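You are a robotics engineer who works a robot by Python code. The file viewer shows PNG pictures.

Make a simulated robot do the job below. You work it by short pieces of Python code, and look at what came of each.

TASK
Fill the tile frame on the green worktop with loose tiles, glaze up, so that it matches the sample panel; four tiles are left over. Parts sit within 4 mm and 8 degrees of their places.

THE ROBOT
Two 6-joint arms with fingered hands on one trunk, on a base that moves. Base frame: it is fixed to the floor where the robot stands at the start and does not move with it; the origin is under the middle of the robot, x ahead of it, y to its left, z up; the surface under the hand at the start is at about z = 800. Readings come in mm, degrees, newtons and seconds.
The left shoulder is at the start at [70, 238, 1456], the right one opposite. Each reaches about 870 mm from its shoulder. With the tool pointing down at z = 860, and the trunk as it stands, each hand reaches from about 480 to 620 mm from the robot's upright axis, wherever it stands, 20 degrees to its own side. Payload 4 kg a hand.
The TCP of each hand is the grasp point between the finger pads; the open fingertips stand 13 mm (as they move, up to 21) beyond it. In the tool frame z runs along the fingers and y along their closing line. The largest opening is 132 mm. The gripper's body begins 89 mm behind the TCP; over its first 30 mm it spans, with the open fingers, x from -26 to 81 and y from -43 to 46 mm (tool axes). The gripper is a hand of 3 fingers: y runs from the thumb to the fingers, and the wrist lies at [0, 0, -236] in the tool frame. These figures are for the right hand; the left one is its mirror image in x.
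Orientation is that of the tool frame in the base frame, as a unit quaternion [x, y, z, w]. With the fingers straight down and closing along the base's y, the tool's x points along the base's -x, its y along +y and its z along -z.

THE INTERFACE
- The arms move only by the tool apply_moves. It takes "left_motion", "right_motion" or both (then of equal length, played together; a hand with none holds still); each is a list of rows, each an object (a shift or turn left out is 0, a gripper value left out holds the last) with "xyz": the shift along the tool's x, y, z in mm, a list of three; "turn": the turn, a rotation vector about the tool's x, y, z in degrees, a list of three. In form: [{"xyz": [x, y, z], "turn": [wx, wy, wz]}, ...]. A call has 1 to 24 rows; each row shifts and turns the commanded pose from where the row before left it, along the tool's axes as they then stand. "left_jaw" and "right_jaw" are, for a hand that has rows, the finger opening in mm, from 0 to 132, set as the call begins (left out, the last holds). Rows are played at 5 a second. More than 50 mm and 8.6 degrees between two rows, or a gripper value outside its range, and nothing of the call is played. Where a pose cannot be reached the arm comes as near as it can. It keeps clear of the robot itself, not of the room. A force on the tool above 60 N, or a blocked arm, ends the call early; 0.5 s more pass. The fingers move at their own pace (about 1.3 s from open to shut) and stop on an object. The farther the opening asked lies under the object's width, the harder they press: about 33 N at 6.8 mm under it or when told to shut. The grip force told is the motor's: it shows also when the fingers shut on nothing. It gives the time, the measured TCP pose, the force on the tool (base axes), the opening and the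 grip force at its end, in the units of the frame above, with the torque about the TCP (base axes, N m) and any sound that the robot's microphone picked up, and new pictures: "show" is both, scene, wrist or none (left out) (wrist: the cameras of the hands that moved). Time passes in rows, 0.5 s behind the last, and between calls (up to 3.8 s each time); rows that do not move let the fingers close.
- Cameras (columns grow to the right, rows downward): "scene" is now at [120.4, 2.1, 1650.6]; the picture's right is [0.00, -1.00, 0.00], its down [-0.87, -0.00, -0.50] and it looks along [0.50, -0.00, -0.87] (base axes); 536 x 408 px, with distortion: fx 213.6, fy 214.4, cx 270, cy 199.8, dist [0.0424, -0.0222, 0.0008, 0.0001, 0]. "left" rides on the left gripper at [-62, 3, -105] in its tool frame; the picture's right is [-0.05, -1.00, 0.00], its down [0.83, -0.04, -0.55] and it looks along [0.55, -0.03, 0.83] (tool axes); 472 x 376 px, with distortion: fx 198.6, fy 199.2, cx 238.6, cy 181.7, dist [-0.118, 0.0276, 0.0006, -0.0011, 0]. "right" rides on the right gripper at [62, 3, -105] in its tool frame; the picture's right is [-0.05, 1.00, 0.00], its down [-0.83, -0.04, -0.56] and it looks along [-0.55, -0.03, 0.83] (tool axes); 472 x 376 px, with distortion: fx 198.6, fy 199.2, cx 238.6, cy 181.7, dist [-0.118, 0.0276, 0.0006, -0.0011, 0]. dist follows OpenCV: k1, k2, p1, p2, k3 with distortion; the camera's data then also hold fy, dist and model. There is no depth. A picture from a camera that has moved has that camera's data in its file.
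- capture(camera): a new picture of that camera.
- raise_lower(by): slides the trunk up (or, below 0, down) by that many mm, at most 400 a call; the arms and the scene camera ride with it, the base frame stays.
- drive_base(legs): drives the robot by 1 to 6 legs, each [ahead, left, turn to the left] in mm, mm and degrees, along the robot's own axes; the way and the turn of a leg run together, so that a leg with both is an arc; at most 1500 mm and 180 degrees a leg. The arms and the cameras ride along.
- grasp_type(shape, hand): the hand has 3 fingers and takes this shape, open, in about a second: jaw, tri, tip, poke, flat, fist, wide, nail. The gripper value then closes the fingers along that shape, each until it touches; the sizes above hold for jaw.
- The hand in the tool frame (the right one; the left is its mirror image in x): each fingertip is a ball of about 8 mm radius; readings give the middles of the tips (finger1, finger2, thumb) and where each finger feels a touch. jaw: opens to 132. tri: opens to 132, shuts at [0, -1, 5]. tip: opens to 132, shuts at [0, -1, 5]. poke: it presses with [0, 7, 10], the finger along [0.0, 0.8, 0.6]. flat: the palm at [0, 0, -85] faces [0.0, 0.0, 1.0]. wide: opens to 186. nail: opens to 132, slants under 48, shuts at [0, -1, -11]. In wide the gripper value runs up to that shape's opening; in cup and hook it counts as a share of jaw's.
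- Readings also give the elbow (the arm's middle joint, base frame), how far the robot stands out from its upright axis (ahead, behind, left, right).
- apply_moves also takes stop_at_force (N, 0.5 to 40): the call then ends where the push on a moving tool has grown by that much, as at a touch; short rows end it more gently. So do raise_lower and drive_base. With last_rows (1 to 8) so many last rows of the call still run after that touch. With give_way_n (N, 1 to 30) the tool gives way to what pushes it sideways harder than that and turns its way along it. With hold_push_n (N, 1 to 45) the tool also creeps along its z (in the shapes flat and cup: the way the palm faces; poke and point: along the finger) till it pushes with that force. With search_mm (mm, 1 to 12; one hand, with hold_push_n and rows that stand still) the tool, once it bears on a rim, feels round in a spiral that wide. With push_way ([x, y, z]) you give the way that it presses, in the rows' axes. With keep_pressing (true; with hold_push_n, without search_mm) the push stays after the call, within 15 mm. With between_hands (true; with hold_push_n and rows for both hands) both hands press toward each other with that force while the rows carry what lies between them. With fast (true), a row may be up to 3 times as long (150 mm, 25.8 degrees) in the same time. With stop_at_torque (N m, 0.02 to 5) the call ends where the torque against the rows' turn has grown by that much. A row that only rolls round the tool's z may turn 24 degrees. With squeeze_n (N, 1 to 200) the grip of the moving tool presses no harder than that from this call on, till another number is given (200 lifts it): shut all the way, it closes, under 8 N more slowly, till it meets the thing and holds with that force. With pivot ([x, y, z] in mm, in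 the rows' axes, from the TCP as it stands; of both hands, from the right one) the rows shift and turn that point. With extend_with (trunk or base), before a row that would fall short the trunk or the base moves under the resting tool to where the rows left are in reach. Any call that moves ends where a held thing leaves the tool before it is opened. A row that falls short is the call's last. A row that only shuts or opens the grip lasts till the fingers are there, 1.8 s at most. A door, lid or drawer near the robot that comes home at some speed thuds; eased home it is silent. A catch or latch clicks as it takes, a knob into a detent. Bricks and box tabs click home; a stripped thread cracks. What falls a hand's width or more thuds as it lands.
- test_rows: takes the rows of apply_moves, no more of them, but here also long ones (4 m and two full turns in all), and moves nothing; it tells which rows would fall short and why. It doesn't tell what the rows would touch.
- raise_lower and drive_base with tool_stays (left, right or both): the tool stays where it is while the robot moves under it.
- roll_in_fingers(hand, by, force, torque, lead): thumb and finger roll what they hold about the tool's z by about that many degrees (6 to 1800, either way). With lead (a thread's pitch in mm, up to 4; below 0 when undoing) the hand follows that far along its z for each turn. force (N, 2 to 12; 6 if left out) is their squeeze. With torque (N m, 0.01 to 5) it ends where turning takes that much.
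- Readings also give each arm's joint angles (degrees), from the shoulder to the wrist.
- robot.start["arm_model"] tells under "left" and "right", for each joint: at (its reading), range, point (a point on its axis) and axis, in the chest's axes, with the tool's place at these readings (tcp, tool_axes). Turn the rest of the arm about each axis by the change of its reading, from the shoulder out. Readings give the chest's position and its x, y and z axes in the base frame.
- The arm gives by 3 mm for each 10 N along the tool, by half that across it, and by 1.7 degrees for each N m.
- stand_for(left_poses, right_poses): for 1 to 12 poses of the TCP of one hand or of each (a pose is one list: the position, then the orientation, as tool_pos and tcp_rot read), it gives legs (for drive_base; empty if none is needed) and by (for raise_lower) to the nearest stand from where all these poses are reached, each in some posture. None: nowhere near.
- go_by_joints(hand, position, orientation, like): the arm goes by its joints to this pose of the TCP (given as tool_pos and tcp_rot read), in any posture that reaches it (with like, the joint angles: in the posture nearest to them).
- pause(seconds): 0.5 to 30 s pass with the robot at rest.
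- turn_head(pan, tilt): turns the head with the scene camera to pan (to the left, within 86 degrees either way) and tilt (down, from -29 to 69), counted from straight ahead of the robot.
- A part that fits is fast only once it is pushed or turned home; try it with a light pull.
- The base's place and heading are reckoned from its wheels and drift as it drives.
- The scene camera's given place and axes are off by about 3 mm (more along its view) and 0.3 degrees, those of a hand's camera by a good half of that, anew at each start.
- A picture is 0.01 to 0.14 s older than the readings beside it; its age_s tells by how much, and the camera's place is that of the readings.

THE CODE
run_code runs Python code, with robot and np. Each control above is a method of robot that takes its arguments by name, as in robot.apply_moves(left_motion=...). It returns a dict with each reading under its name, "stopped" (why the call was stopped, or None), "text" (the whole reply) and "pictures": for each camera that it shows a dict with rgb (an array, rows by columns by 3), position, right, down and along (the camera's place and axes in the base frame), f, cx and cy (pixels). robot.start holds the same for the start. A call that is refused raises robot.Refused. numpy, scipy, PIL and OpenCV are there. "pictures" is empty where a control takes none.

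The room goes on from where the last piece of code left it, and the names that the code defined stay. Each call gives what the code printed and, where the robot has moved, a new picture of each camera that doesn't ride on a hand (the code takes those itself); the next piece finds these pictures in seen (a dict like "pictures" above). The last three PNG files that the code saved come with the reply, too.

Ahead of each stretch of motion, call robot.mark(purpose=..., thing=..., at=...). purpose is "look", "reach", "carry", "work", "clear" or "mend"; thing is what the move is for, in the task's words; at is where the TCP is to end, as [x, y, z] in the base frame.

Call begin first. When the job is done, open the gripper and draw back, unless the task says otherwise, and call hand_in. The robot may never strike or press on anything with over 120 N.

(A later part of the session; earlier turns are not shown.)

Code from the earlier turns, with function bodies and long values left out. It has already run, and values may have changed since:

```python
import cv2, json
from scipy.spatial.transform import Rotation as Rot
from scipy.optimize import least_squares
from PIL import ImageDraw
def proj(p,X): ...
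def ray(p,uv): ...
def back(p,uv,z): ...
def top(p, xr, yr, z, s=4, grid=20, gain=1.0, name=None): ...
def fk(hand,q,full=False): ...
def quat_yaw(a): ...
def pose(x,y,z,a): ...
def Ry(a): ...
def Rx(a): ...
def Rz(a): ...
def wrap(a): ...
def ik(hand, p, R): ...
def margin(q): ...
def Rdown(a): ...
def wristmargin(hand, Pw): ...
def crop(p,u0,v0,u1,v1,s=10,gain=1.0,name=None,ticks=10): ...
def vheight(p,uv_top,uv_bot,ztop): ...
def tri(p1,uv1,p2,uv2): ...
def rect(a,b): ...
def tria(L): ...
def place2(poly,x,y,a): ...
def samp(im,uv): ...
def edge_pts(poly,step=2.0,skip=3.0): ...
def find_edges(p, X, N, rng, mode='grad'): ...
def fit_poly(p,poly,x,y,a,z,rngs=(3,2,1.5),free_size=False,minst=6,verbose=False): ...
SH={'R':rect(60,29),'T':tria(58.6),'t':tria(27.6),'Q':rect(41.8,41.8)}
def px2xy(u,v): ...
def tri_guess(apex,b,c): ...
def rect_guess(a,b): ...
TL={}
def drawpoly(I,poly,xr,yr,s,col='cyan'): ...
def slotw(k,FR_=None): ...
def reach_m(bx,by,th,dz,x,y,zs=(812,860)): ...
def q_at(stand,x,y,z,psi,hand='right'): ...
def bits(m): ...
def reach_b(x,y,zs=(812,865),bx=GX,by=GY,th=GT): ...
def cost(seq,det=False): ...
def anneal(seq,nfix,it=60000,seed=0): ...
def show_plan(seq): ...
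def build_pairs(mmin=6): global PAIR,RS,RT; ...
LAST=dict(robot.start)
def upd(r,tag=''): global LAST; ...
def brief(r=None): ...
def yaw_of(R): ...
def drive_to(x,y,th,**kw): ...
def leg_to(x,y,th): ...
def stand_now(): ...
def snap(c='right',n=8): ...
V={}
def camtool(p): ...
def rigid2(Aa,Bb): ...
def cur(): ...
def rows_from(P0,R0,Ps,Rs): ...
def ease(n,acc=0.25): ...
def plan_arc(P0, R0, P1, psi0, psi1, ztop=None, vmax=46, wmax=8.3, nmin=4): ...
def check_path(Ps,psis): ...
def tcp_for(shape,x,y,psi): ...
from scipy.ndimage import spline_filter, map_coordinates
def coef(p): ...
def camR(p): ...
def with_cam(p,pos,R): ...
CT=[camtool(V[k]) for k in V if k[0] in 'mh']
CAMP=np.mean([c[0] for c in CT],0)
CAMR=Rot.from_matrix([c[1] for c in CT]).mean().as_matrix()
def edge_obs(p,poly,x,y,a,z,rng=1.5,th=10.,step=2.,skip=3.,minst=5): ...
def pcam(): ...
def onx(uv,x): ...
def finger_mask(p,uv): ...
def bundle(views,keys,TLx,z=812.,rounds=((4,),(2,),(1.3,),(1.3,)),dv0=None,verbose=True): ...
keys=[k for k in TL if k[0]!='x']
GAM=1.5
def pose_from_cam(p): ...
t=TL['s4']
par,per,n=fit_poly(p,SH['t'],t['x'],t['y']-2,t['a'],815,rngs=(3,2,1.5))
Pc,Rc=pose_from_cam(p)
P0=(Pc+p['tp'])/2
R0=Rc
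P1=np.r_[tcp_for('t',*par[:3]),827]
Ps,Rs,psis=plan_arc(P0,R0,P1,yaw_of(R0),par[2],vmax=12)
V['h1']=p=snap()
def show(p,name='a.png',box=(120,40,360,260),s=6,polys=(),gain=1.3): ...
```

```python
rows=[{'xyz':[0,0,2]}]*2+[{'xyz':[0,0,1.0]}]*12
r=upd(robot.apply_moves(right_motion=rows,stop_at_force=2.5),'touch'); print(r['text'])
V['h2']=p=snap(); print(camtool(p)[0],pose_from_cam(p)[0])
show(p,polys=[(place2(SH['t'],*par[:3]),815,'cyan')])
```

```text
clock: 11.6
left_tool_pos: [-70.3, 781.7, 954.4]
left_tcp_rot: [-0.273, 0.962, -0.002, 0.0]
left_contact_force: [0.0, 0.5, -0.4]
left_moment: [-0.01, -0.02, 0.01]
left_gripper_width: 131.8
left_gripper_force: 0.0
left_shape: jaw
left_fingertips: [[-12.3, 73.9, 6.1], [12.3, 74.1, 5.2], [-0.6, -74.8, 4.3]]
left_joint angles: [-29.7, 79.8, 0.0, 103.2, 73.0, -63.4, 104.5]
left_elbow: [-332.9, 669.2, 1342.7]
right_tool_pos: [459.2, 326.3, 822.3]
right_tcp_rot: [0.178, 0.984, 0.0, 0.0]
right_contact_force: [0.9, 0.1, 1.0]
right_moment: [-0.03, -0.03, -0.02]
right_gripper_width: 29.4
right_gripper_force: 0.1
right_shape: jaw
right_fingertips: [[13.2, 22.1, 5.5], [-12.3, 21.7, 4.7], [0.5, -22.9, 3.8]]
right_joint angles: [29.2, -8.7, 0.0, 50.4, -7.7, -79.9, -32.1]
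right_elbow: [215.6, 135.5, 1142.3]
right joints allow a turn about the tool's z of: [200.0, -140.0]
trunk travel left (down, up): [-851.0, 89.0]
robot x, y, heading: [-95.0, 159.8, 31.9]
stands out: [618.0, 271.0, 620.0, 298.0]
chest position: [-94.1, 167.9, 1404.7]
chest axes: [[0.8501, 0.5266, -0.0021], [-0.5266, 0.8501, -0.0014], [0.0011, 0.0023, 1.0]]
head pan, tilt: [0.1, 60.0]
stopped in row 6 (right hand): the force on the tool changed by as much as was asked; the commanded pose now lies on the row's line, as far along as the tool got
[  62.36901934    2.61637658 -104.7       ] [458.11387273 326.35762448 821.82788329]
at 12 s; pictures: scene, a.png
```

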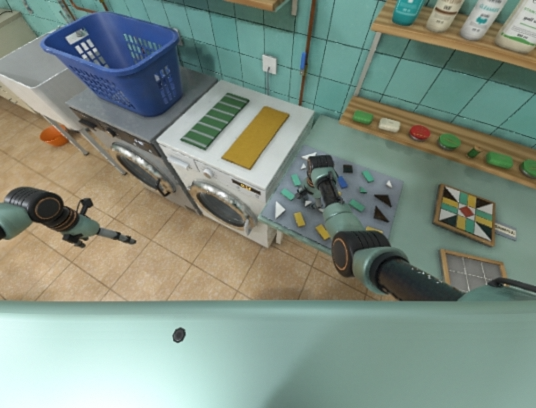

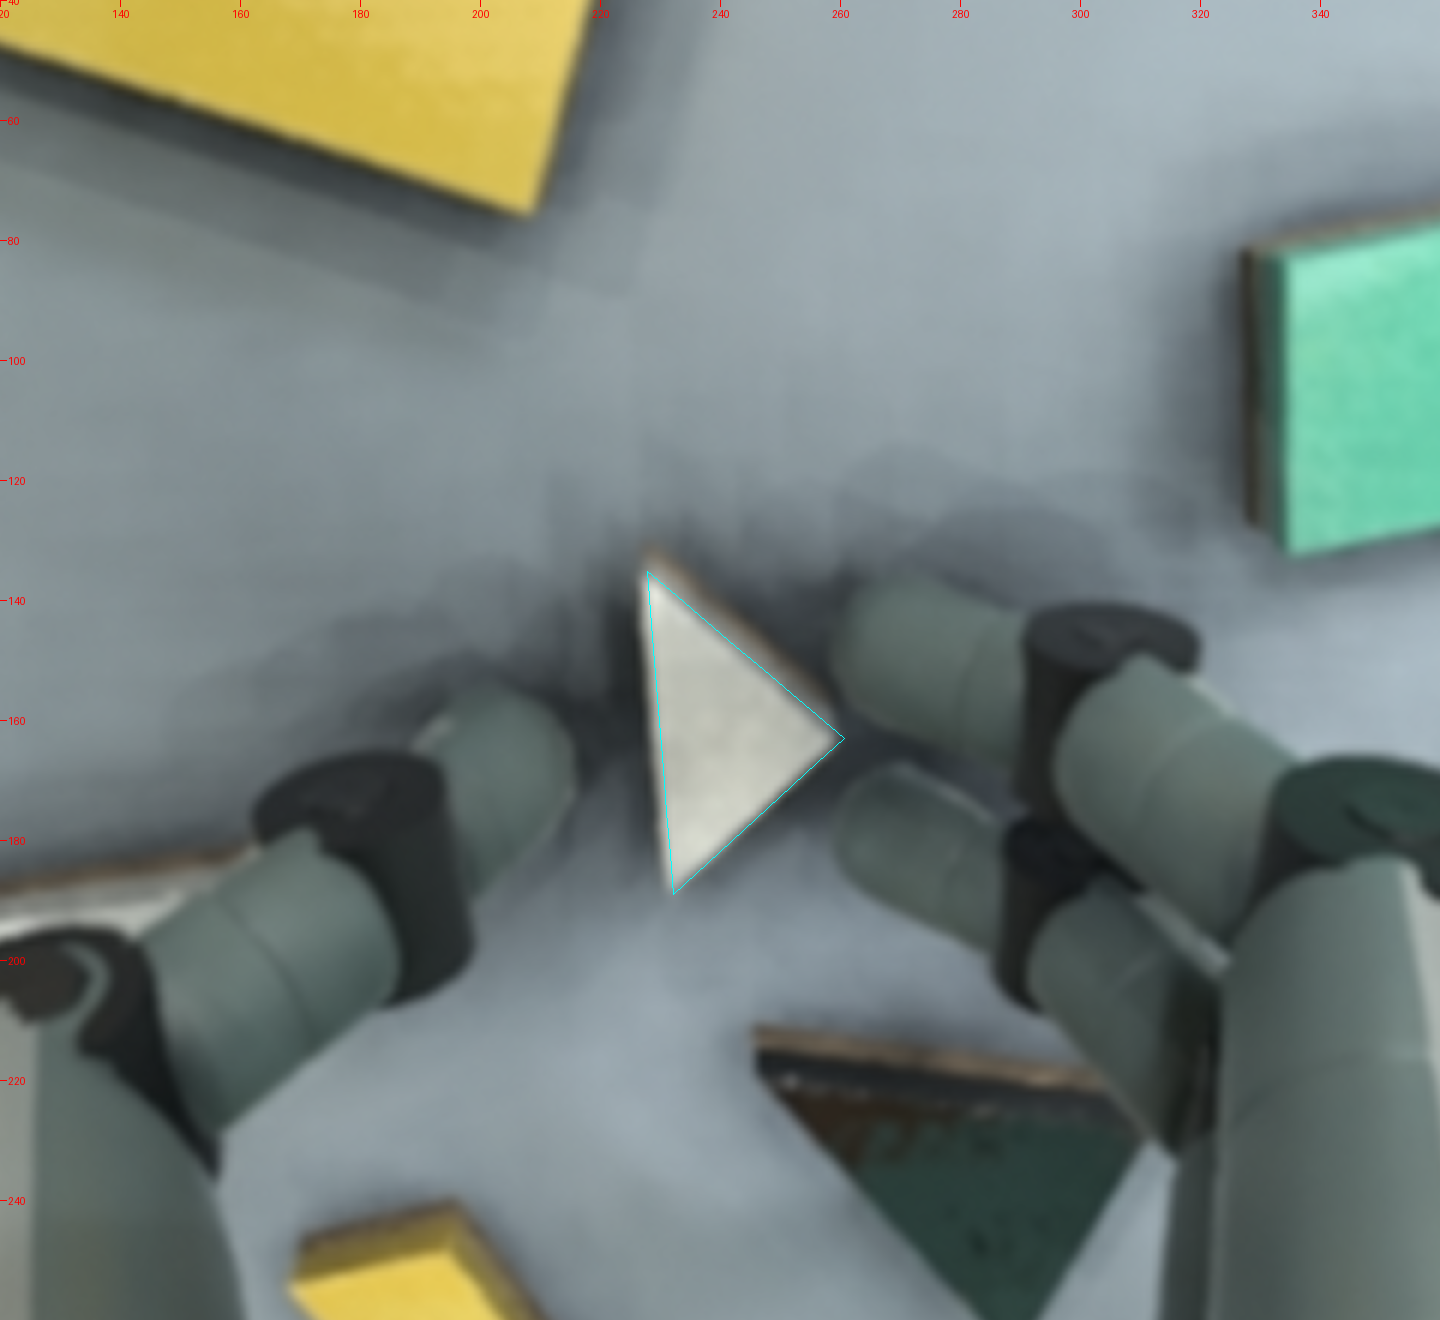

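```python
def shapes(sz): return {'R':rect(sz[0],sz[1]),'T':tria(sz[2]),'t':tria(sz[3]),'Q':rect(sz[4],sz[4])}
def edge_lines(poly):
    t=np.roll(poly,-1,0)-poly; t/=np.linalg.norm(t,axis=1,keepdims=True); n=np.stack([t[:,1],-t[:,0]],1); return n,(n*poly).sum(1)
def bundle2(views,freexy,keys,TLx,z,sz,rounds=(4,2,1.3,1.3),x=None):
    nv,nt=len(views),len(keys); i1=6*nv; i2=i1+3*nt
    if x is None: x=np.r_[np.zeros(6*nv),np.ravel([[TLx[k]['x'],TLx[k]['y'],TLx[k]['a']] for k in keys]),sz,z,0,np.zeros(6)]
    def camp(i,x):
        d=x[6*i:6*i+6]; R0=camR(views[i]); Rt=R0@CAMR.T; e=x[i2+7:i2+13]
        return views[i]['position']+d[:3]+Rt@e[:3],Rot.from_rotvec(d[3:]+Rt@e[3:],degrees=True).as_matrix()@R0
    for p in views: finger_mask(p,np.zeros((1,2)))
    W=np.array([[.02,.02,1/.5,1/.1,1/.1,.2] if f else [1/.5,1/.5,1/.5,1/.1,1/.1,1/.1] for f in freexy])
    for rng in rounds:
        O=[]; Sx=shapes(x[i2:i2+5])
        for i in range(nv):
            c=with_cam(views[i],*camp(i,x)); L=[]
            for j,k in enumerate(keys):
                o=edge_obs(c,Sx[TLx[k]['s']],*x[i1+3*j:i1+3*j+3],x[i2+5],rng=rng)
                if k[0]=='B' or k=='xQ':
                    m=o['side']<0.4; o={a:b[m] for a,b in o.items()}
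                if len(o['k']): L.append((j,o))
            uv=np.vstack([o['uv'] for j,o in L]); d=ray(views[i],uv)@np.linalg.inv(np.stack([views[i]['right'],views[i]['down'],views[i]['along']]))
            off={'R':0,'T':4,'t':7,'Q':10}
            O.append(dict(d=d,j=np.concatenate([np.full(len(o['k']),j) for j,o in L]),e=np.concatenate([o['ids']+off[TLx[keys[j]]['s']] for j,o in L]),k=np.concatenate([o['k'] for j,o in L]),side=np.concatenate([o['side'] for j,o in L])))
        x0=x.copy()
        def res(x,split=False):
            out=[]; Tt=x[i1:i2].reshape(-1,3); Sx=shapes(x[i2:i2+5]); EL=[edge_lines(Sx[s]) for s in 'RTtQ']; Nn=np.vstack([e[0] for e in EL]); Dd=np.concatenate([e[1] for e in EL])
            for i,o in enumerate(O):
                pos,Rc=camp(i,x); D=o['d']@Rc.T
                E=pos[:2]+D[:,:2]*((x[i2+5]-pos[2])/D[:,2])[:,None]-Tt[o['j'],:2]; a=np.radians(Tt[o['j'],2]); c,s=np.cos(a),np.sin(a)
                El=np.stack([c*E[:,0]+s*E[:,1],-s*E[:,0]+c*E[:,1]],1)
                r=((El*Nn[o['e']]).sum(1)-Dd[o['e']])*o['k']-x[i2+6]
                out.append(r if split else np.sign(r)*np.sqrt(np.log1p((r/.25)**2))*0.8)
            if split: return out
            return np.concatenate(out+[(x[:i1].reshape(-1,6)*W).ravel(),0.02*(x-x0)[i1:i2+7],x[i2+7:]/[1.5,1.5,.1,.2,.2,.2]])
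        s=least_squares(res,x,max_nfev=20); x=s.x
    print('sizes',x[i2:i2+5].round(2),'z',x[i2+5].round(2),'bias',x[i2+6].round(2),'ext',x[i2+7:].round(2))
    for i,r in enumerate(res(x,True)): print(i,x[6*i:6*i+6].round(2),len(r),'mad',np.median(abs(r)).round(3),'side bias',np.median(r[O[i]['side']>3]).round(2) if (O[i]['side']>3).any() else None)
    return x,[with_cam(views[i],*camp(i,x)) for i in range(nv)]
TL2={}
for k,t in TL.items():
    c=V['m0']['position']; f=(c[2]-818)/(c[2]-812); TL2[k]=dict(t,x=c[0]+(t['x']-c[0])*f-1,y=c[1]+(t['y']-c[1])*f-1.5)
keys=[k for k in TL if k not in('xB','xQ','xg','xb')]
vs=[V[k] for k in ('m0','m1','h0','h1','h2')]
for GAM in (1.0,2.2):
    x,cams=bundle2(vs,[1,0,0,0,0],keys,TL2,818,[58,28,56.5,27,40.5],rounds=(4,3,2,1.3,1.3))
Sx=shapes(x[30+3*len(keys):][:5]); zt=x[30+3*len(keys)+5]
show(cams[4],box=(0,0,472,320),s=3.3,polys=[(place2(Sx[TL[k]['s']],*x[30+3*j:33+3*j]),zt-h,c) for j,k in enumerate(keys) for h,c in((0,'cyan'),)])
```

```text
sizes [57.61 28.17 56.66 27.78 41.62] z 816.23 bias 0.15 ext [ 1.98  1.26  0.   -0.34 -0.3  -0.08]
0 [-1.08 -0.94  0.12  0.1  -0.22 -0.04] 595 mad 0.054 side bias None
1 [-0.13 -0.27 -0.52  0.01 -0.12 -0.04] 577 mad 0.055 side bias -0.04
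2 [-0.05 -0.14 -0.16  0.11  0.03  0.08] 531 mad 0.052 side bias -0.03
3 [-0.29 -0.57  0.03  0.1   0.07 -0.  ] 498 mad 0.054 side bias -0.04
4 [ 0.47  0.98  0.53  0.05  0.09 -0.02] 499 mad 0.055 side bias -0.03
sizes [57.5  28.02 56.64 27.29 41.26] z 816.34 bias -0.03 ext [ 1.58  0.29  0.   -0.31 -0.16 -0.04]
0 [-0.85 -0.56  0.21  0.04 -0.08 -0.03] 596 mad 0.069 side bias None
1 [-0.01 -0.21 -0.59 -0.   -0.   -0.03] 580 mad 0.069 side bias 0.0
2 [-0.05 -0.13 -0.22  0.05 -0.02  0.08] 533 mad 0.069 side bias 0.03
3 [-0.34 -0.6   0.04  0.05  0.01 -0.01] 497 mad 0.068 side bias 0.03
4 [ 0.4   0.94  0.56  0.    0.02 -0.03] 496 mad 0.071 side bias 0.03
at 12 s; pictures: a.png
```

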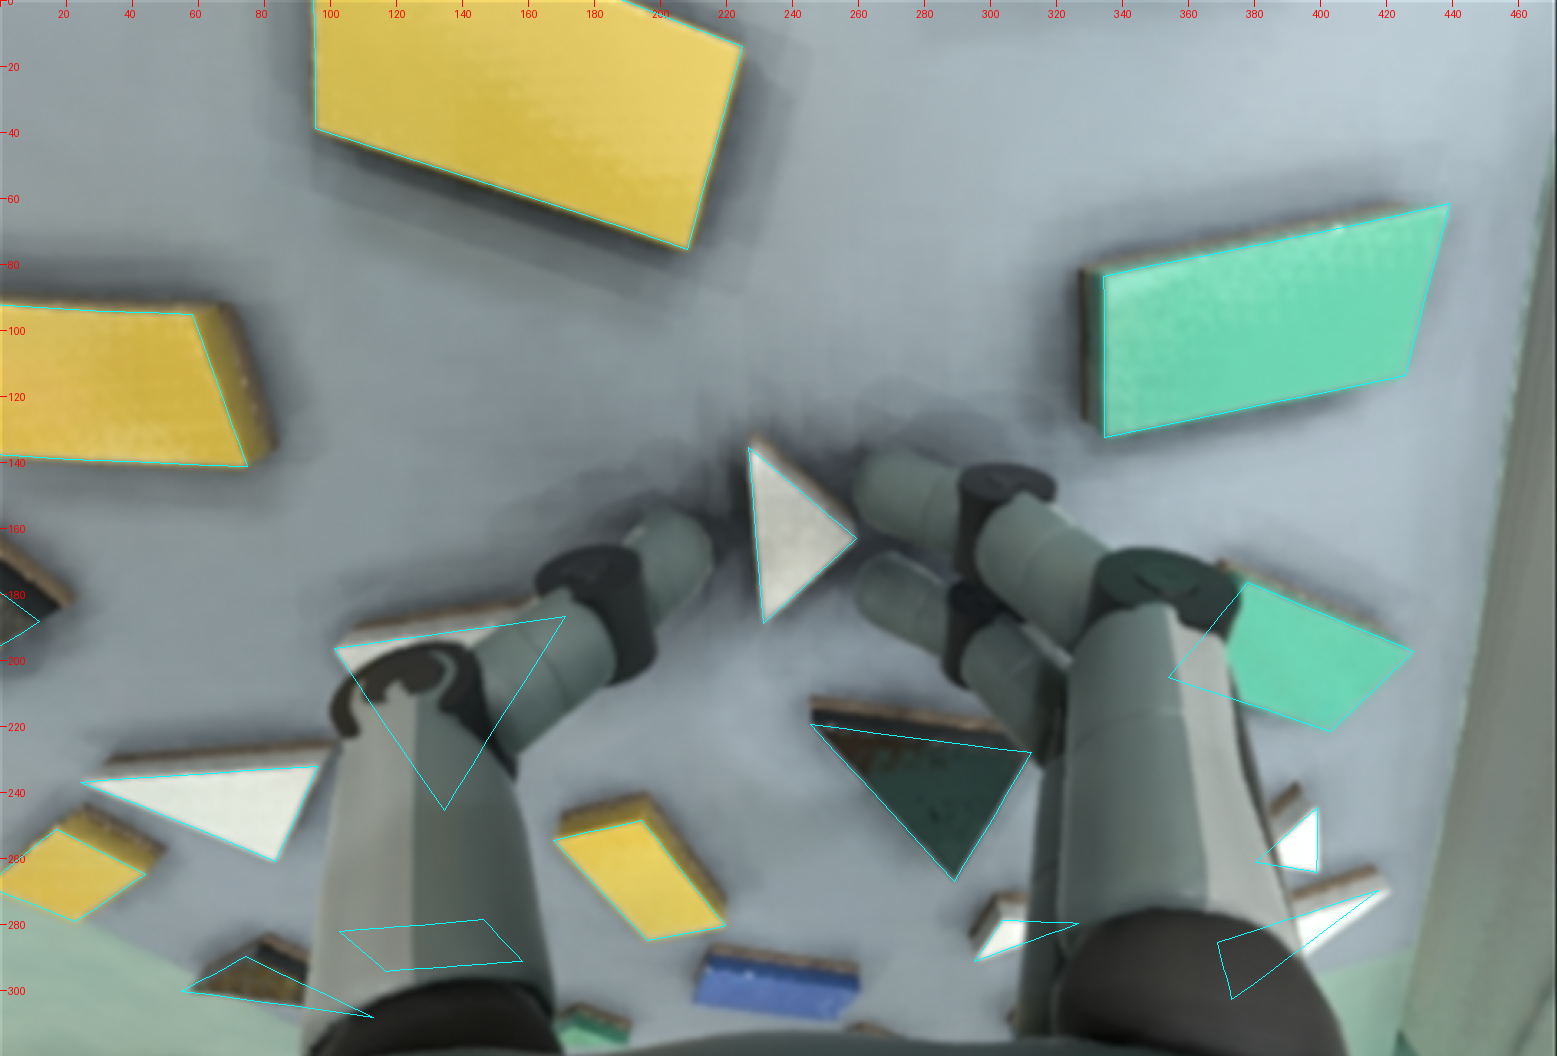

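```python
SZ=np.array([57.5,28.05,56.6,27.3,40.6]); SH=shapes(SZ); ZM=816.3
for j,k in enumerate(keys): TL[k].update(x=x[30+3*j],y=x[31+3*j],a=x[32+3*j])
for k in ('xB','xQ','xg','xb'): TL[k]=TL2[k]
XB=x.copy(); CAMS=cams
c=cams[4]
for k in ['Y4','Y2','B3','W3','G4']:
    t=TL[k]; pts,ns,ids=edge_pts(SH[t['s']],2,6); X=place2(pts,t['x'],t['y'],t['a']); N=place2(ns,0,0,t['a'])
    vis=((c['position'][:2]-X)*N).sum(1); 
    for e in set(ids):
        m=(ids==e)&(vis>45)
        if m.sum()<3: continue
        hs=np.arange(-3,15,.25); uv=proj(c,np.concatenate([np.repeat(X[m][:,None],len(hs),1),np.broadcast_to((ZM-hs)[None,:,None],(m.sum(),len(hs),1))],-1))
        ok=~finger_mask(c,uv[:,30])&(uv[:,30,0]>3)
        if ok.sum()<3: continue
        pr=samp(coef(c),uv[ok]).mean(0); g=np.linalg.norm(np.gradient(pr,axis=0),axis=1); pk=[(hs[i],round(g[i],1)) for i in range(1,len(hs)-1) if g[i]>g[i-1] and g[i]>=g[i+1]]
        print(k,e,[(float(a),float(b)) for a,b in pk])
I=crop(V['h2'],170,120,310,210,s=11,gain=1.6); d=ImageDraw.Draw(I); pc=pcam()
for tp in [(12,21.8,4.8),(-12,21.8,4.8),(0,-22.8,4)]:
    tp=np.array(tp); v=tp-CAMP; v/=np.linalg.norm(v); a=np.cross(v,[0,1,0]); a/=np.linalg.norm(a); b=np.cross(v,a); th=np.linspace(0,2*np.pi,40)
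    u=(proj(pc,tp+8*(np.cos(th)[:,None]*a+np.sin(th)[:,None]*b))-[170,120])*11; d.line([tuple(k) for k in u],fill='yellow')
I.save('a.png')
```

```text
Y4 3 [(-2.25, 0.9), (0.0, 8.8), (2.75, 1.0), (7.0, 1.7), (11.75, 1.3), (14.25, 0.9)]
Y2 0 [(0.0, 7.3), (7.0, 1.1), (11.0, 1.4)]
Y2 1 [(0.0, 10.0), (6.5, 1.0), (10.75, 2.1)]
B3 0 [(-1.75, 0.3), (0.75, 0.4), (6.25, 2.1), (11.0, 1.1)]
W3 1 [(0.0, 11.4), (6.0, 2.7), (10.75, 1.3)]
G4 1 [(0.0, 7.1), (6.75, 0.7), (11.75, 0.9)]
at 12 s; pictures: a.png
```

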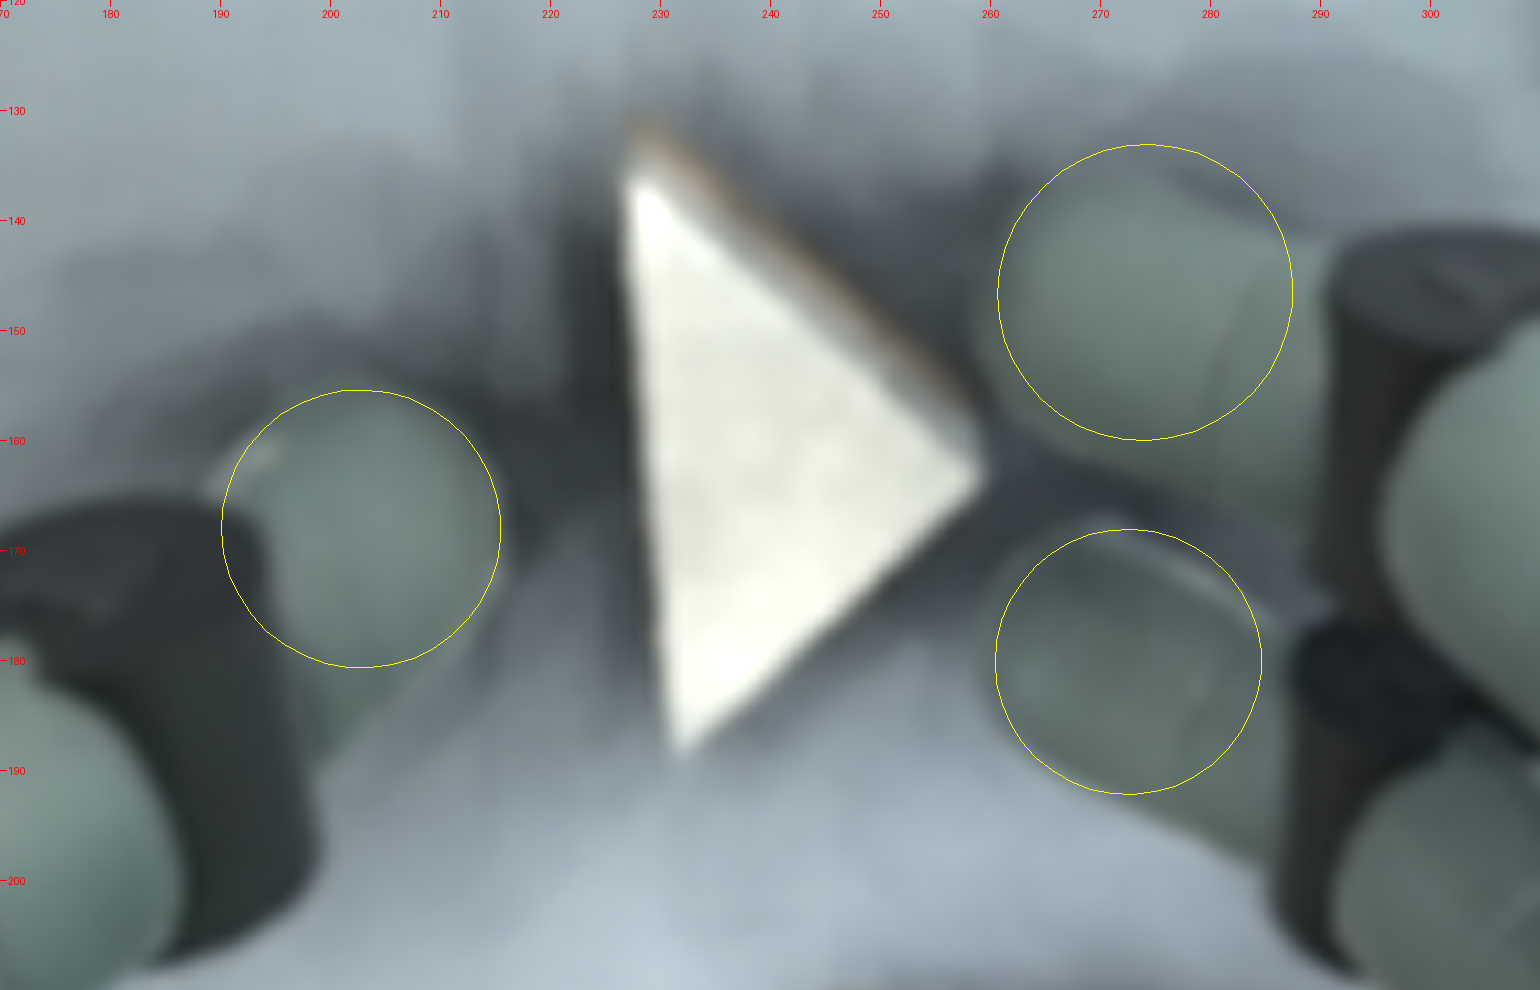

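```python
CAMP0,CAMR0=CAMP.copy(),CAMR.copy()
CT=[camtool(V[k]) for k in V if k[0] in 'mh']
CAMP0=np.mean([c[0] for c in CT],0); CAMR0=Rot.from_matrix([c[1] for c in CT]).mean().as_matrix(); print(CAMP0)
EXT=np.array([1.6,0.3,-2.8,-0.31,-0.16,-0.04])
def set_ext():
    global CAMP,CAMR
    CAMP=CAMP0+EXT[:3]; CAMR=Rot.from_rotvec(EXT[3:],degrees=True).as_matrix()@CAMR0
set_ext()
def tool_read(p):
    R=camR(p)@CAMR0.T; P=p['position']-R@CAMP0
    return (P+p['tp'])/2, Rot.from_matrix([R,p['tR']]).mean().as_matrix()
def at_tool(p,P,R): return with_cam(p,P+R@CAMP,R@CAMR)
def tipplot(p,tips,box,s):
    I=crop(p,*box,s=s,gain=1.6); d=ImageDraw.Draw(I); pc=pcam()
    for tp in tips:
        tp=np.array(tp); v=tp-CAMP; v/=np.linalg.norm(v); a=np.cross(v,[0,1,0]); a/=np.linalg.norm(a); b=np.cross(v,a); th=np.linspace(0,2*np.pi,40)
        u=(proj(pc,tp+8.4*(np.cos(th)[:,None]*a+np.sin(th)[:,None]*b))-box[:2])*s; d.line([tuple(k) for k in u],fill='yellow')
    return I
tipplot(V['h0'],[(12,21.8,4.8),(-12,21.8,4.8),(0,-22.8,4)],(170,120,310,210),10).save('a.png')
tipplot(V['m1'],[(12,74.2,5),(-12,74.2,5),(0,-75.1,4.1)],(100,120,390,200),5.4).save('b.png')
```

```text
[  61.60649888    3.15963926 -105.03538819]
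at 12 s; pictures: a.png, b.png
```

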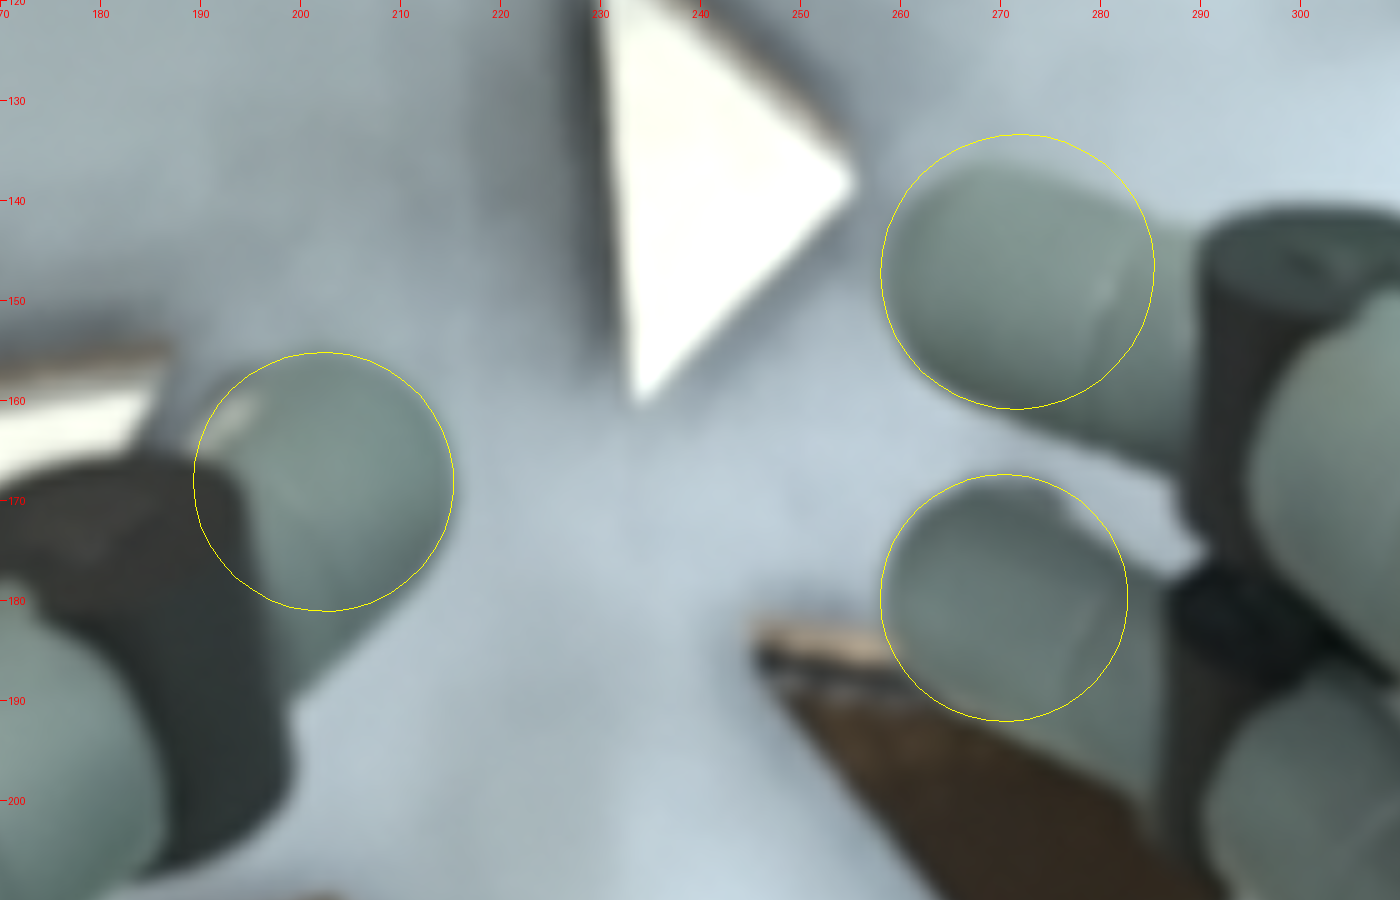

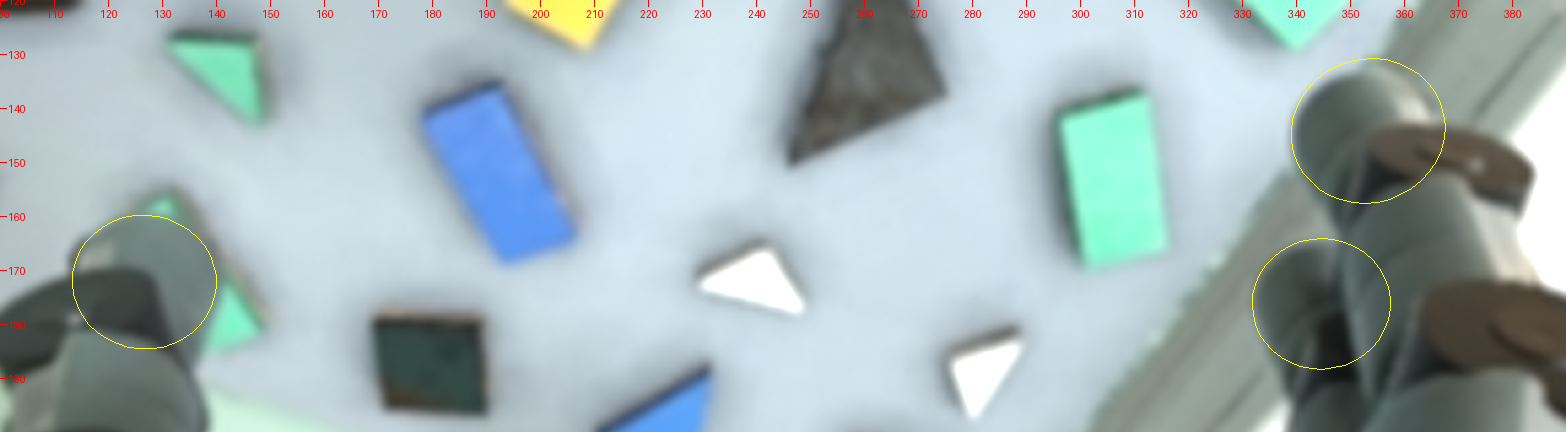

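```python
GAM=1.8; ZM=819.1; TT=10.7
ONMAT=set(k for k in TL)
def mat_obs(c,rng,keys=None):
    L=[]
    for k in (keys or ONMAT):
        if k[0]=='x' and not TL[k].get('fit'): continue
        t=TL[k]
        if np.hypot(t['x']-c['position'][0],t['y']-c['position'][1])>330: continue
        o=edge_obs(c,SH[t['s']],t['x'],t['y'],t['a'],ZM,rng=rng,th=TT)
        m=(o['side']<0.4) if (k[0]=='B' or k=='xQ') else np.ones(len(o['k']),bool)
        if m.any(): L.append((o['uv'][m],np.c_[place2(o['pts'][m],t['x'],t['y'],t['a']),np.full(m.sum(),ZM)],place2(o['ns'][m],0,0,t['a']),o['k'][m]))
    return [np.concatenate(a) for a in zip(*L)]
def camrays(p,uv): return ray(p,uv)@np.linalg.inv(np.stack([p['right'],p['down'],p['along']]))
def localize(p,obsf,P,R,rngs=(5,3,1.5,1.2),verbose=True,wz=1/.5,wt=1/.12):
    finger_mask(p,np.zeros((1,2))); d=np.zeros(6)
    mk=lambda d:(P+d[:3],Rot.from_rotvec(d[3:],degrees=True).as_matrix()@R)
    for rng in rngs:
        uv,X,N,k=obsf(at_tool(p,*mk(d)),rng); dr=camrays(p,uv)
        def raw(d):
            Pt,Rt=mk(d); pos=Pt+Rt@CAMP; D=dr@(Rt@CAMR).T; E=pos[:2]+D[:,:2]*((X[:,2]-pos[2])/D[:,2])[:,None]
            return ((E-X[:,:2])*N).sum(1)*k
        fs=max(.25,rng/6)
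        def res(d):
            r=raw(d); return np.r_[np.sign(r)*np.sqrt(np.log1p((r/fs)**2))*0.8,d*[.02,.02,wz,wt,wt,.1]]
        d=least_squares(res,d,max_nfev=30).x
    r=raw(d); info=dict(n=len(r),mad=float(np.median(abs(r))),inl=float((abs(r)<.35).mean()),d=d.round(2))
    if verbose: print('loc',info)
    return *mk(d),info
def fit_tile(c,shape,x,y,a,z,dark=False,rngs=(3,2,1.3,1.3),verbose=True,free_z=False):
    par=np.array([x,y,a,z],float); poly=SH[shape]
    for rng in rngs:
        o=edge_obs(c,poly,*par,rng=rng,th=TT,step=1.,skip=2.5,minst=4)
        if dark: o={a_:b[o['side']<0.4] for a_,b in o.items()}
        D=ray(c,o['uv']); pos=c['position']; p0=par.copy()
        def raw(q):
            E=pos[:2]+D[:,:2]*(((q[3] if free_z else z)-pos[2])/D[:,2])[:,None]
            return ((E-place2(o['pts'],*q[:3]))*place2(o['ns'],0,0,q[2])).sum(1)*o['k']
        par=least_squares(lambda q:np.r_[raw(q),(q-p0)*.02],par,loss='cauchy',f_scale=max(.25,rng/6)).x
    r=raw(par); per=[(int((o['ids']==i).sum()),round(float(np.median(r[o['ids']==i])),2)) if (o['ids']==i).any() else None for i in range(len(poly))]
    if verbose: print('tile',par.round(2),per,'mad',np.median(abs(r)).round(2))
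    return par,per
for k in ('h0','h1','h2'):
    p=V[k]; P,R=tool_read(p); P,R,info=localize(p,mat_obs,P,R); print(P.round(2),yaw_of(R).round(2),np.degrees(R[:2,2]).round(2))
t=TL['s4']; par,per=fit_tile(at_tool(p,P,R),'t',t['x'],t['y'],t['a'],ZM); print(t)
def tcp_for(shape,x,y,psi):
    off={'T':(SZ[2]/np.sqrt(2)/3-8.7)/2,'t':(SZ[3]/np.sqrt(2)/3-8.7)/2}.get(shape,0.)+0.3
    return np.array([x,y])+off*np.array([-np.sin(np.radians(psi)),np.cos(np.radians(psi))])
P1=np.r_[tcp_for('t',*par[:3]),P[2]+0.8]; print(P1-P,par[2]-yaw_of(R))
rows=rows_from(P,R,[P1],[Rdown(par[2])]); print(rows)
```

```text
loc {'n': 530, 'mad': 0.09903251215848641, 'inl': 0.9773584905660377, 'd': array([ 0.12, -0.46, -0.37,  0.07, -0.02,  0.05])}
[458.11 326.22 864.89] -20.7 [0.18 0.3 ]
loc {'n': 508, 'mad': 0.09957643700177116, 'inl': 0.9763779527559056, 'd': array([-0.37, -0.31, -0.06,  0.03, -0.01, -0.  ])}
[457.92 326.63 827.18] -20.5 [0.01 0.01]
loc {'n': 501, 'mad': 0.09979316530093342, 'inl': 0.9720558882235529, 'd': array([-0.05,  0.87,  0.36,  0.04, -0.02,  0.  ])}
[458.74 327.13 822.5 ] -20.47 [0.03 0.06]
tile [457.35 329.11 -20.88 819.1 ] [(23, 0.1), (34, 0.06), (23, 0.09)] mad 0.1
{'s': 't', 'x': np.float64(457.3088029460731), 'y': np.float64(329.11453699118164), 'a': np.float64(-20.71969462350638)}
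[-1.68290764  1.19478619  0.8       ] -0.41204823105015365
[{'xyz': [1.994357563611287, 0.5317402803400034, -0.7996763981999685], 'turn': [0.07022609720635016, 0.00914819054033531, 0.4120424202720758]}]
at 12 s; pictures: none, as the robot has not moved
```

```python
GAM=2.2
r=upd(robot.apply_moves(right_motion=[{'xyz':[1.6,0.5,-0.7],'turn':[0,0,0.4]}]),'centre'); brief()
r=upd(robot.apply_moves(right_motion=[{'xyz':[0,0,0]}],right_jaw=0,squeeze_n=6),'close'); brief()
print([l for l in r['text'].split('\n') if 'touch' in l or 'sound' in l], [k for k in r if 'touch' in k])
V['g0']=p=snap(); P,R=tool_read(p); ONMAT.discard('s4'); P,R,info=localize(p,mat_obs,P,R); print(P.round(2),yaw_of(R).round(2),np.degrees(R[:2,2]).round(2))
par,per=fit_tile(at_tool(p,P,R),'t',t['x'],t['y'],t['a'],ZM); print(R.T@(np.r_[par[:2],ZM]-P))
show(at_tool(p,P,R),box=(160,110,320,220),s=9,polys=[(place2(SH['t'],*par[:3]),ZM,'cyan')])
```

```text
t=12.1 stop=None pos=[457.7, 327.1, 823.8] yaw=-21.09 zax=[0. 0.] F=[-0.2, 0.1, 0.3] w=29.4 gf=0.0 tips=[[13.2, 22.1, 5.5], [-12.3, 21.7, 4.7], [0.5, -22.9, 3.8]] q=[28.9, -8.9, 0.0, 51.2, -7.9, -80.3, -31.6] chest=[-94.1, 167.9, 1404.7]
t=13.6 stop=None pos=[457.6, 327.0, 823.7] yaw=-21.09 zax=[-0.02 -0.11] F=[0.6, -0.3, -0.8] w=9.3 gf=5.7 tips=[[12.0, 11.1, 4.8], [-11.3, 10.4, 4.8], [0.7, -13.9, 3.7]] q=[28.9, -8.9, 0.0, 51.1, -7.9, -80.4, -31.5] chest=[-94.1, 167.9, 1404.7]
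['right_touch: [[7.2, 5.8, 4.7], [-7.5, 5.7, 4.8], [0.5, -6.2, 4.0]]'] ['right_touch']
loc {'n': 469, 'mad': 0.09878418338864936, 'inl': 0.9658848614072495, 'd': array([-0.43,  0.15,  0.27,  0.07,  0.03,  0.05])}
[456.83 327.48 823.53] -20.98 [-0.03 -0.02]
tile [457.08 327.61 -20.71 819.1 ] [(8, 0.03), (19, 0.01), (7, -0.0)] mad 0.08
[-0.18531482  0.20809067  4.42519084]
at 14 s; pictures: scene, a.png
```

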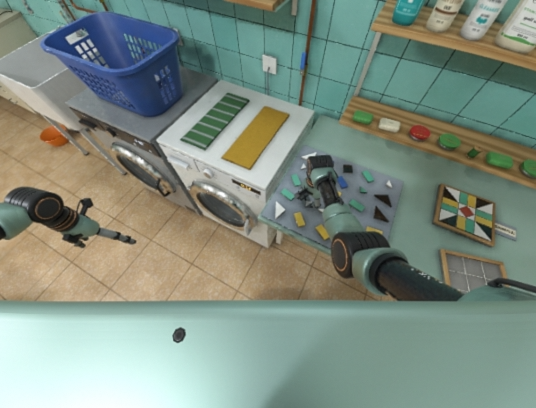

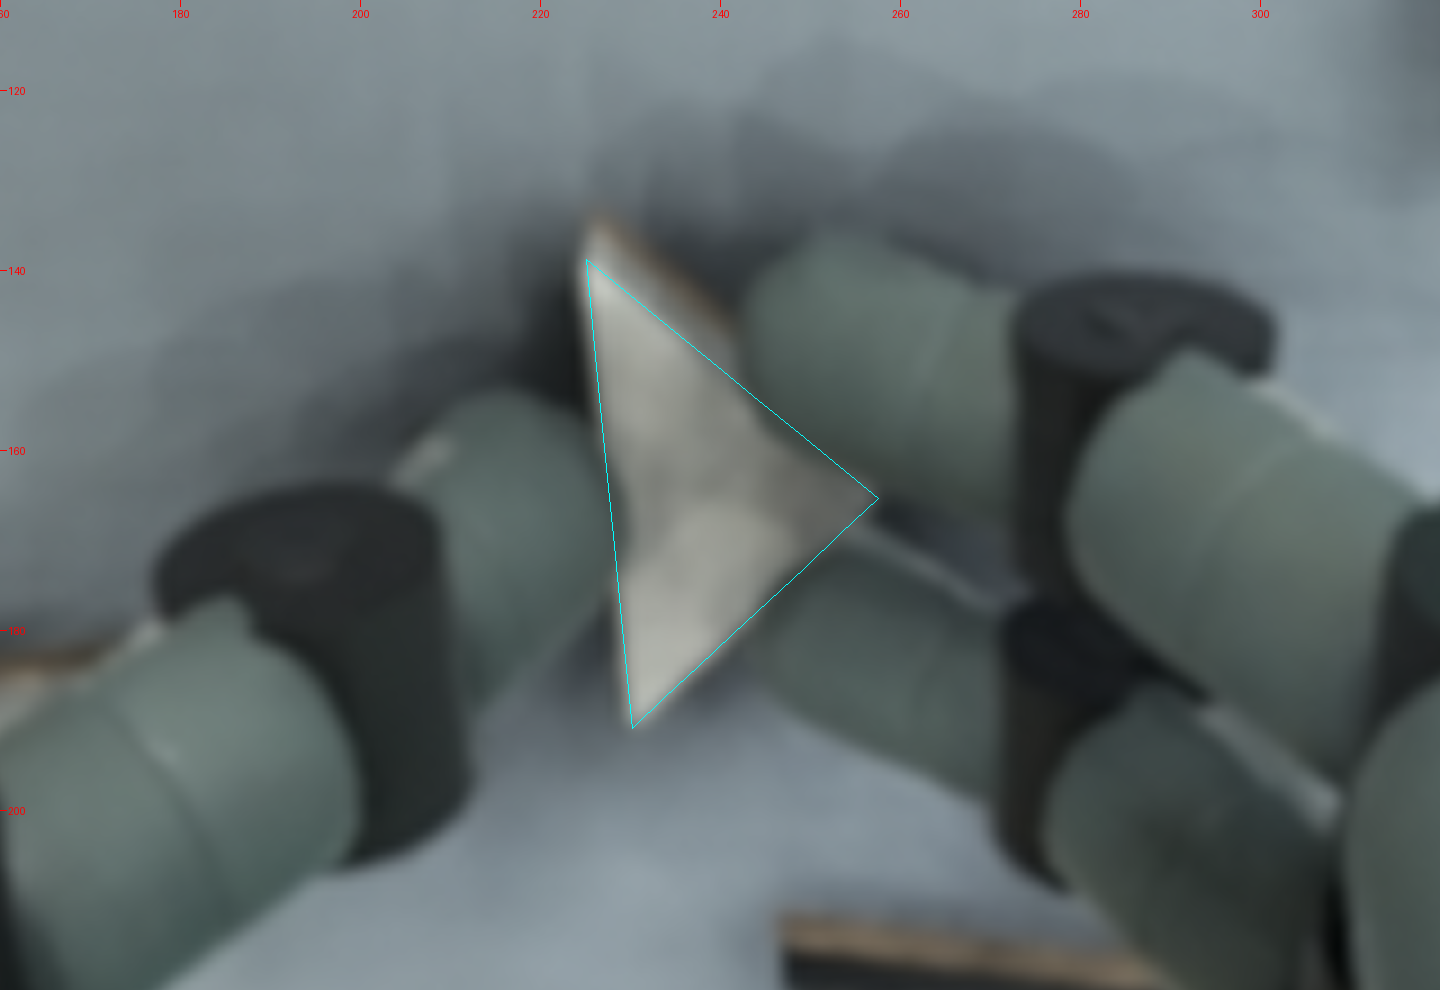

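```python
HELD=dict(k='s4',s='t',x=-0.19,y=0.21,z=4.43,a=0.27)
def psi_unwrap(psi,ref): return ref+wrap(psi-ref)
def go_arc(P1,psi1,ztop,jaw=None,psi0=None,tag='',vmax=46,P0R0=None,**kw):
    P0,R0=P0R0 or tool_read(snap(n=1)); a0=yaw_of(R0)
    # choose the way round that keeps the wrist inside its range
    q0=LAST['right_joint angles'][6]; q1=q_at(stand_now(),*P1,psi1); assert q1 is not None,'out of reach'
    best=None
    for d in (wrap(psi1-a0),wrap(psi1-a0)+360,wrap(psi1-a0)-360):
        Ps,Rs,psis=plan_arc(P0,R0,np.array(P1,float),a0,a0+d,ztop,vmax=vmax); c=check_path(np.vstack([P0,Ps]),np.r_[a0,psis])
        if c is not None and c[1]<60 and (best is None or len(Ps)<len(best[0])): best=(Ps,Rs,c,d)
    assert best is not None,'no path'
    Ps,Rs,c,d=best; print('rows',len(Ps),'turn',round(d),'margins',c); assert c[0].min()>0.5
    rows=rows_from(P0,R0,Ps,Rs)
    for i in range(0,len(rows),24):
        tx=robot.test_rows(right_motion=rows[i:i+24])['text']
        assert 'every row is in reach' in tx,tx
        a=dict(right_motion=rows[i:i+24],**kw)
        if jaw is not None and i==0: a['right_jaw']=float(jaw)
        r=upd(robot.apply_moves(**a),tag); brief()
        if r['stopped']: break
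    return r
FR=dict(x=474.5,y=-307,a=17.8)
sx,sy,sa=slotw('s@1'); print(sx,sy,sa)
robot.mark(purpose='carry',thing='small white triangle tile',at=[float(sx),float(sy),826])
r=go_arc([sx,sy,858],sa,885,tag='carry')
V['f0']=p=snap(n=16); crop(p,0,0,472,376,s=3.3,name='a.png',ticks=20,gain=1.3); print(r.get('right_touch'))
```

```text
448.3372462877309 -293.5541709741961 62.80000000000001
rows 18 turn 84 margins (array([20., 14., 99., 45., 71., 17., 24.]), np.float64(17.2))
t=15.0 stop=stopped in row 5 (right hand): the held thing left the tool; the commanded pose is now the measured one pos=[456.2, 304.4, 854.8] yaw=-17.95 zax=[ 0.19 -0.26] F=[0.5, -0.8, -0.3] w=0.2 gf=4.4 tips=[[12.5, 6.7, 5.4], [-12.2, 7.0, 4.5], [0.5, -7.7, 4.2]] q=[24.1, -7.8, 0.0, 64.6, -7.4, -88.8, -37.1] chest=[-94.1, 169.1, 1404.0]
None
at 15 s; pictures: scene, a.png
```

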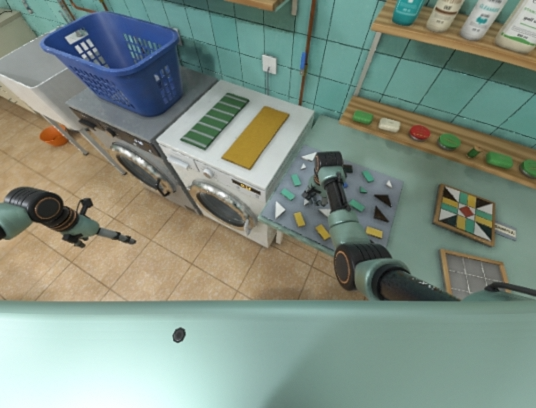

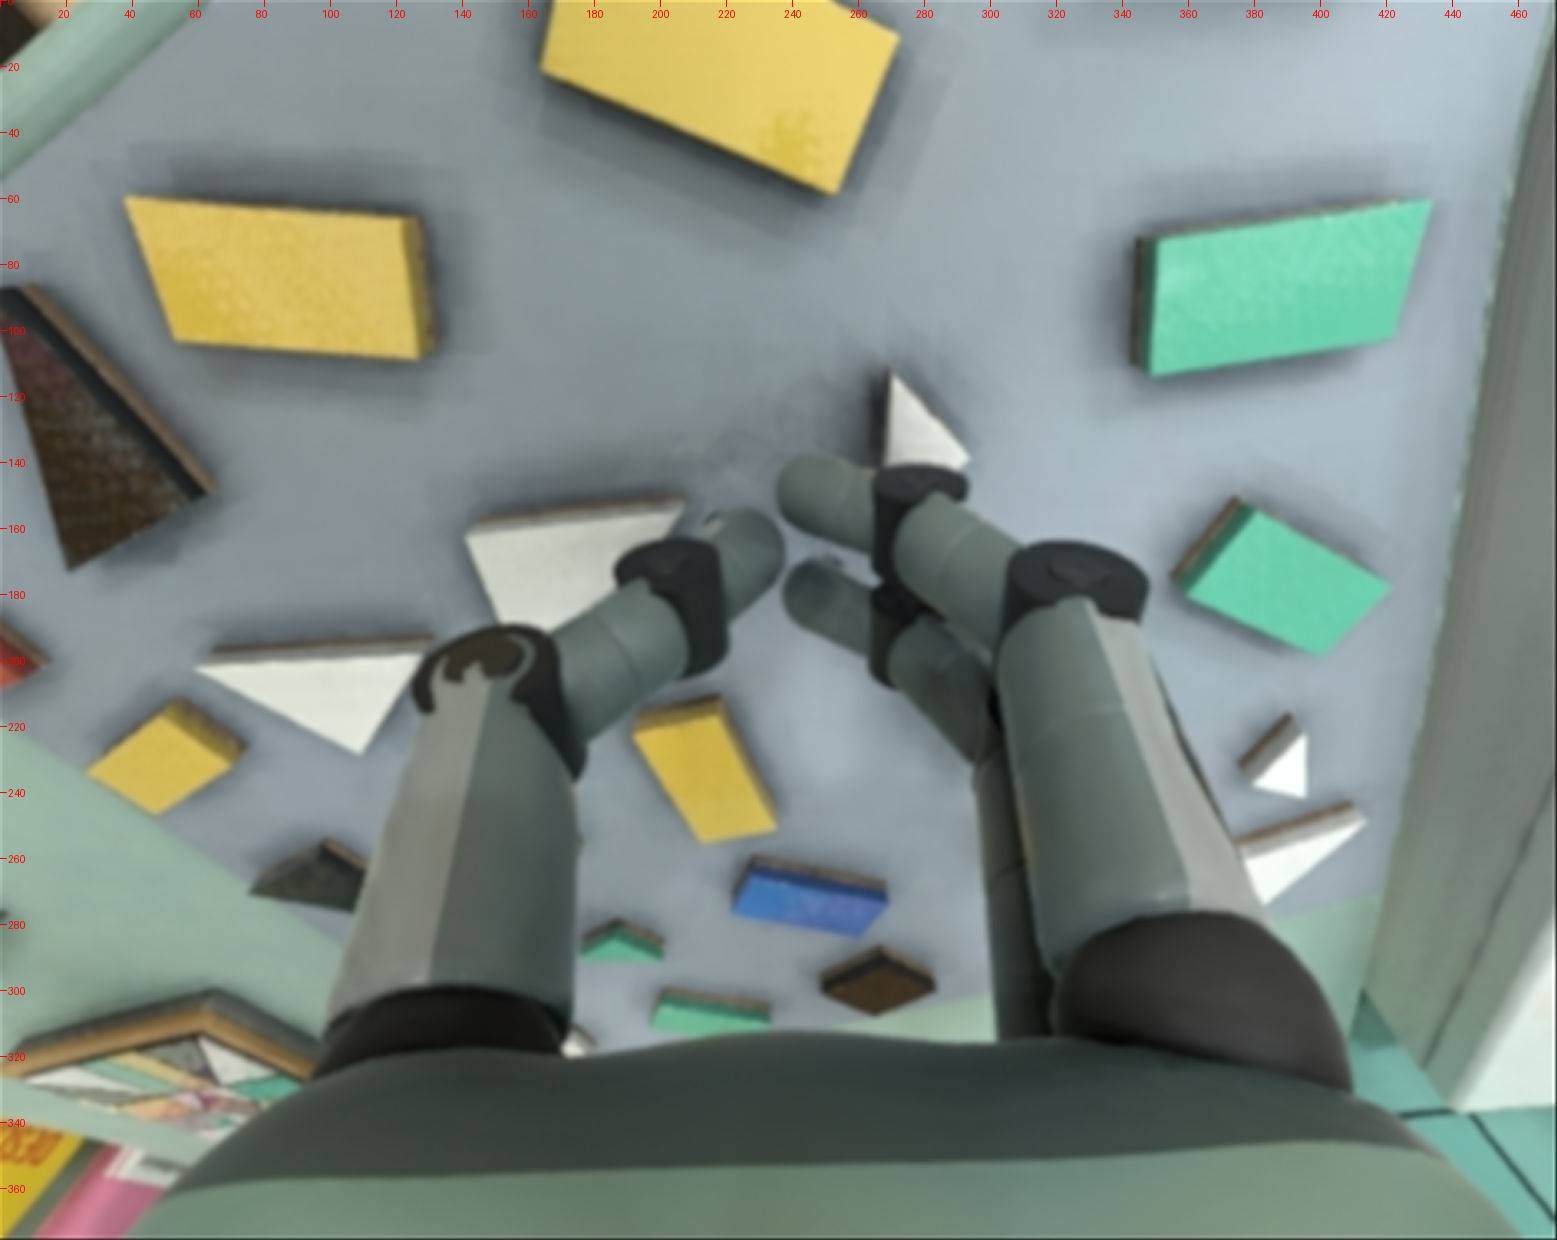

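```python
p=V['f0']; P,R=tool_read(p); P,R,info=localize(p,mat_obs,P,R); print(P.round(2),yaw_of(R).round(2),np.degrees(R[:2,2]).round(2))
c=at_tool(p,P,R); par,per=fit_tile(c,'t',457.1,327.6,-20.7,ZM,rngs=(4,3,2,1.3))
show(c,box=(200,90,340,200),s=9,polys=[(place2(SH['t'],457.08,327.61,-20.71),ZM,'cyan')])
# side faces of near tiles, enlarged, to see the edge profile
show(CAMS[4],name='b.png',box=(0,70,130,170),s=11,gain=1.5)
```

```text
loc {'n': 486, 'mad': 0.09905832450513732, 'inl': 0.9691358024691358, 'd': array([ 0.55, -0.22, -0.1 ,  0.  ,  0.03,  0.09])}
[456.85 304.22 853.89] -17.79 [ 0.1  -0.31]
numpy/_core/fromnumeric.py:3860: RuntimeWarning: Mean of empty slice.
  return _methods._mean(a, axis=axis, dtype=dtype,
numpy/_core/_methods.py:144: RuntimeWarning: invalid value encountered in scalar divide
  ret = ret.dtype.type(ret / rcount)
tile [457.1 327.6 -20.7 819.1] [None, None, None] mad nan
at 15 s; pictures: a.png, b.png
```

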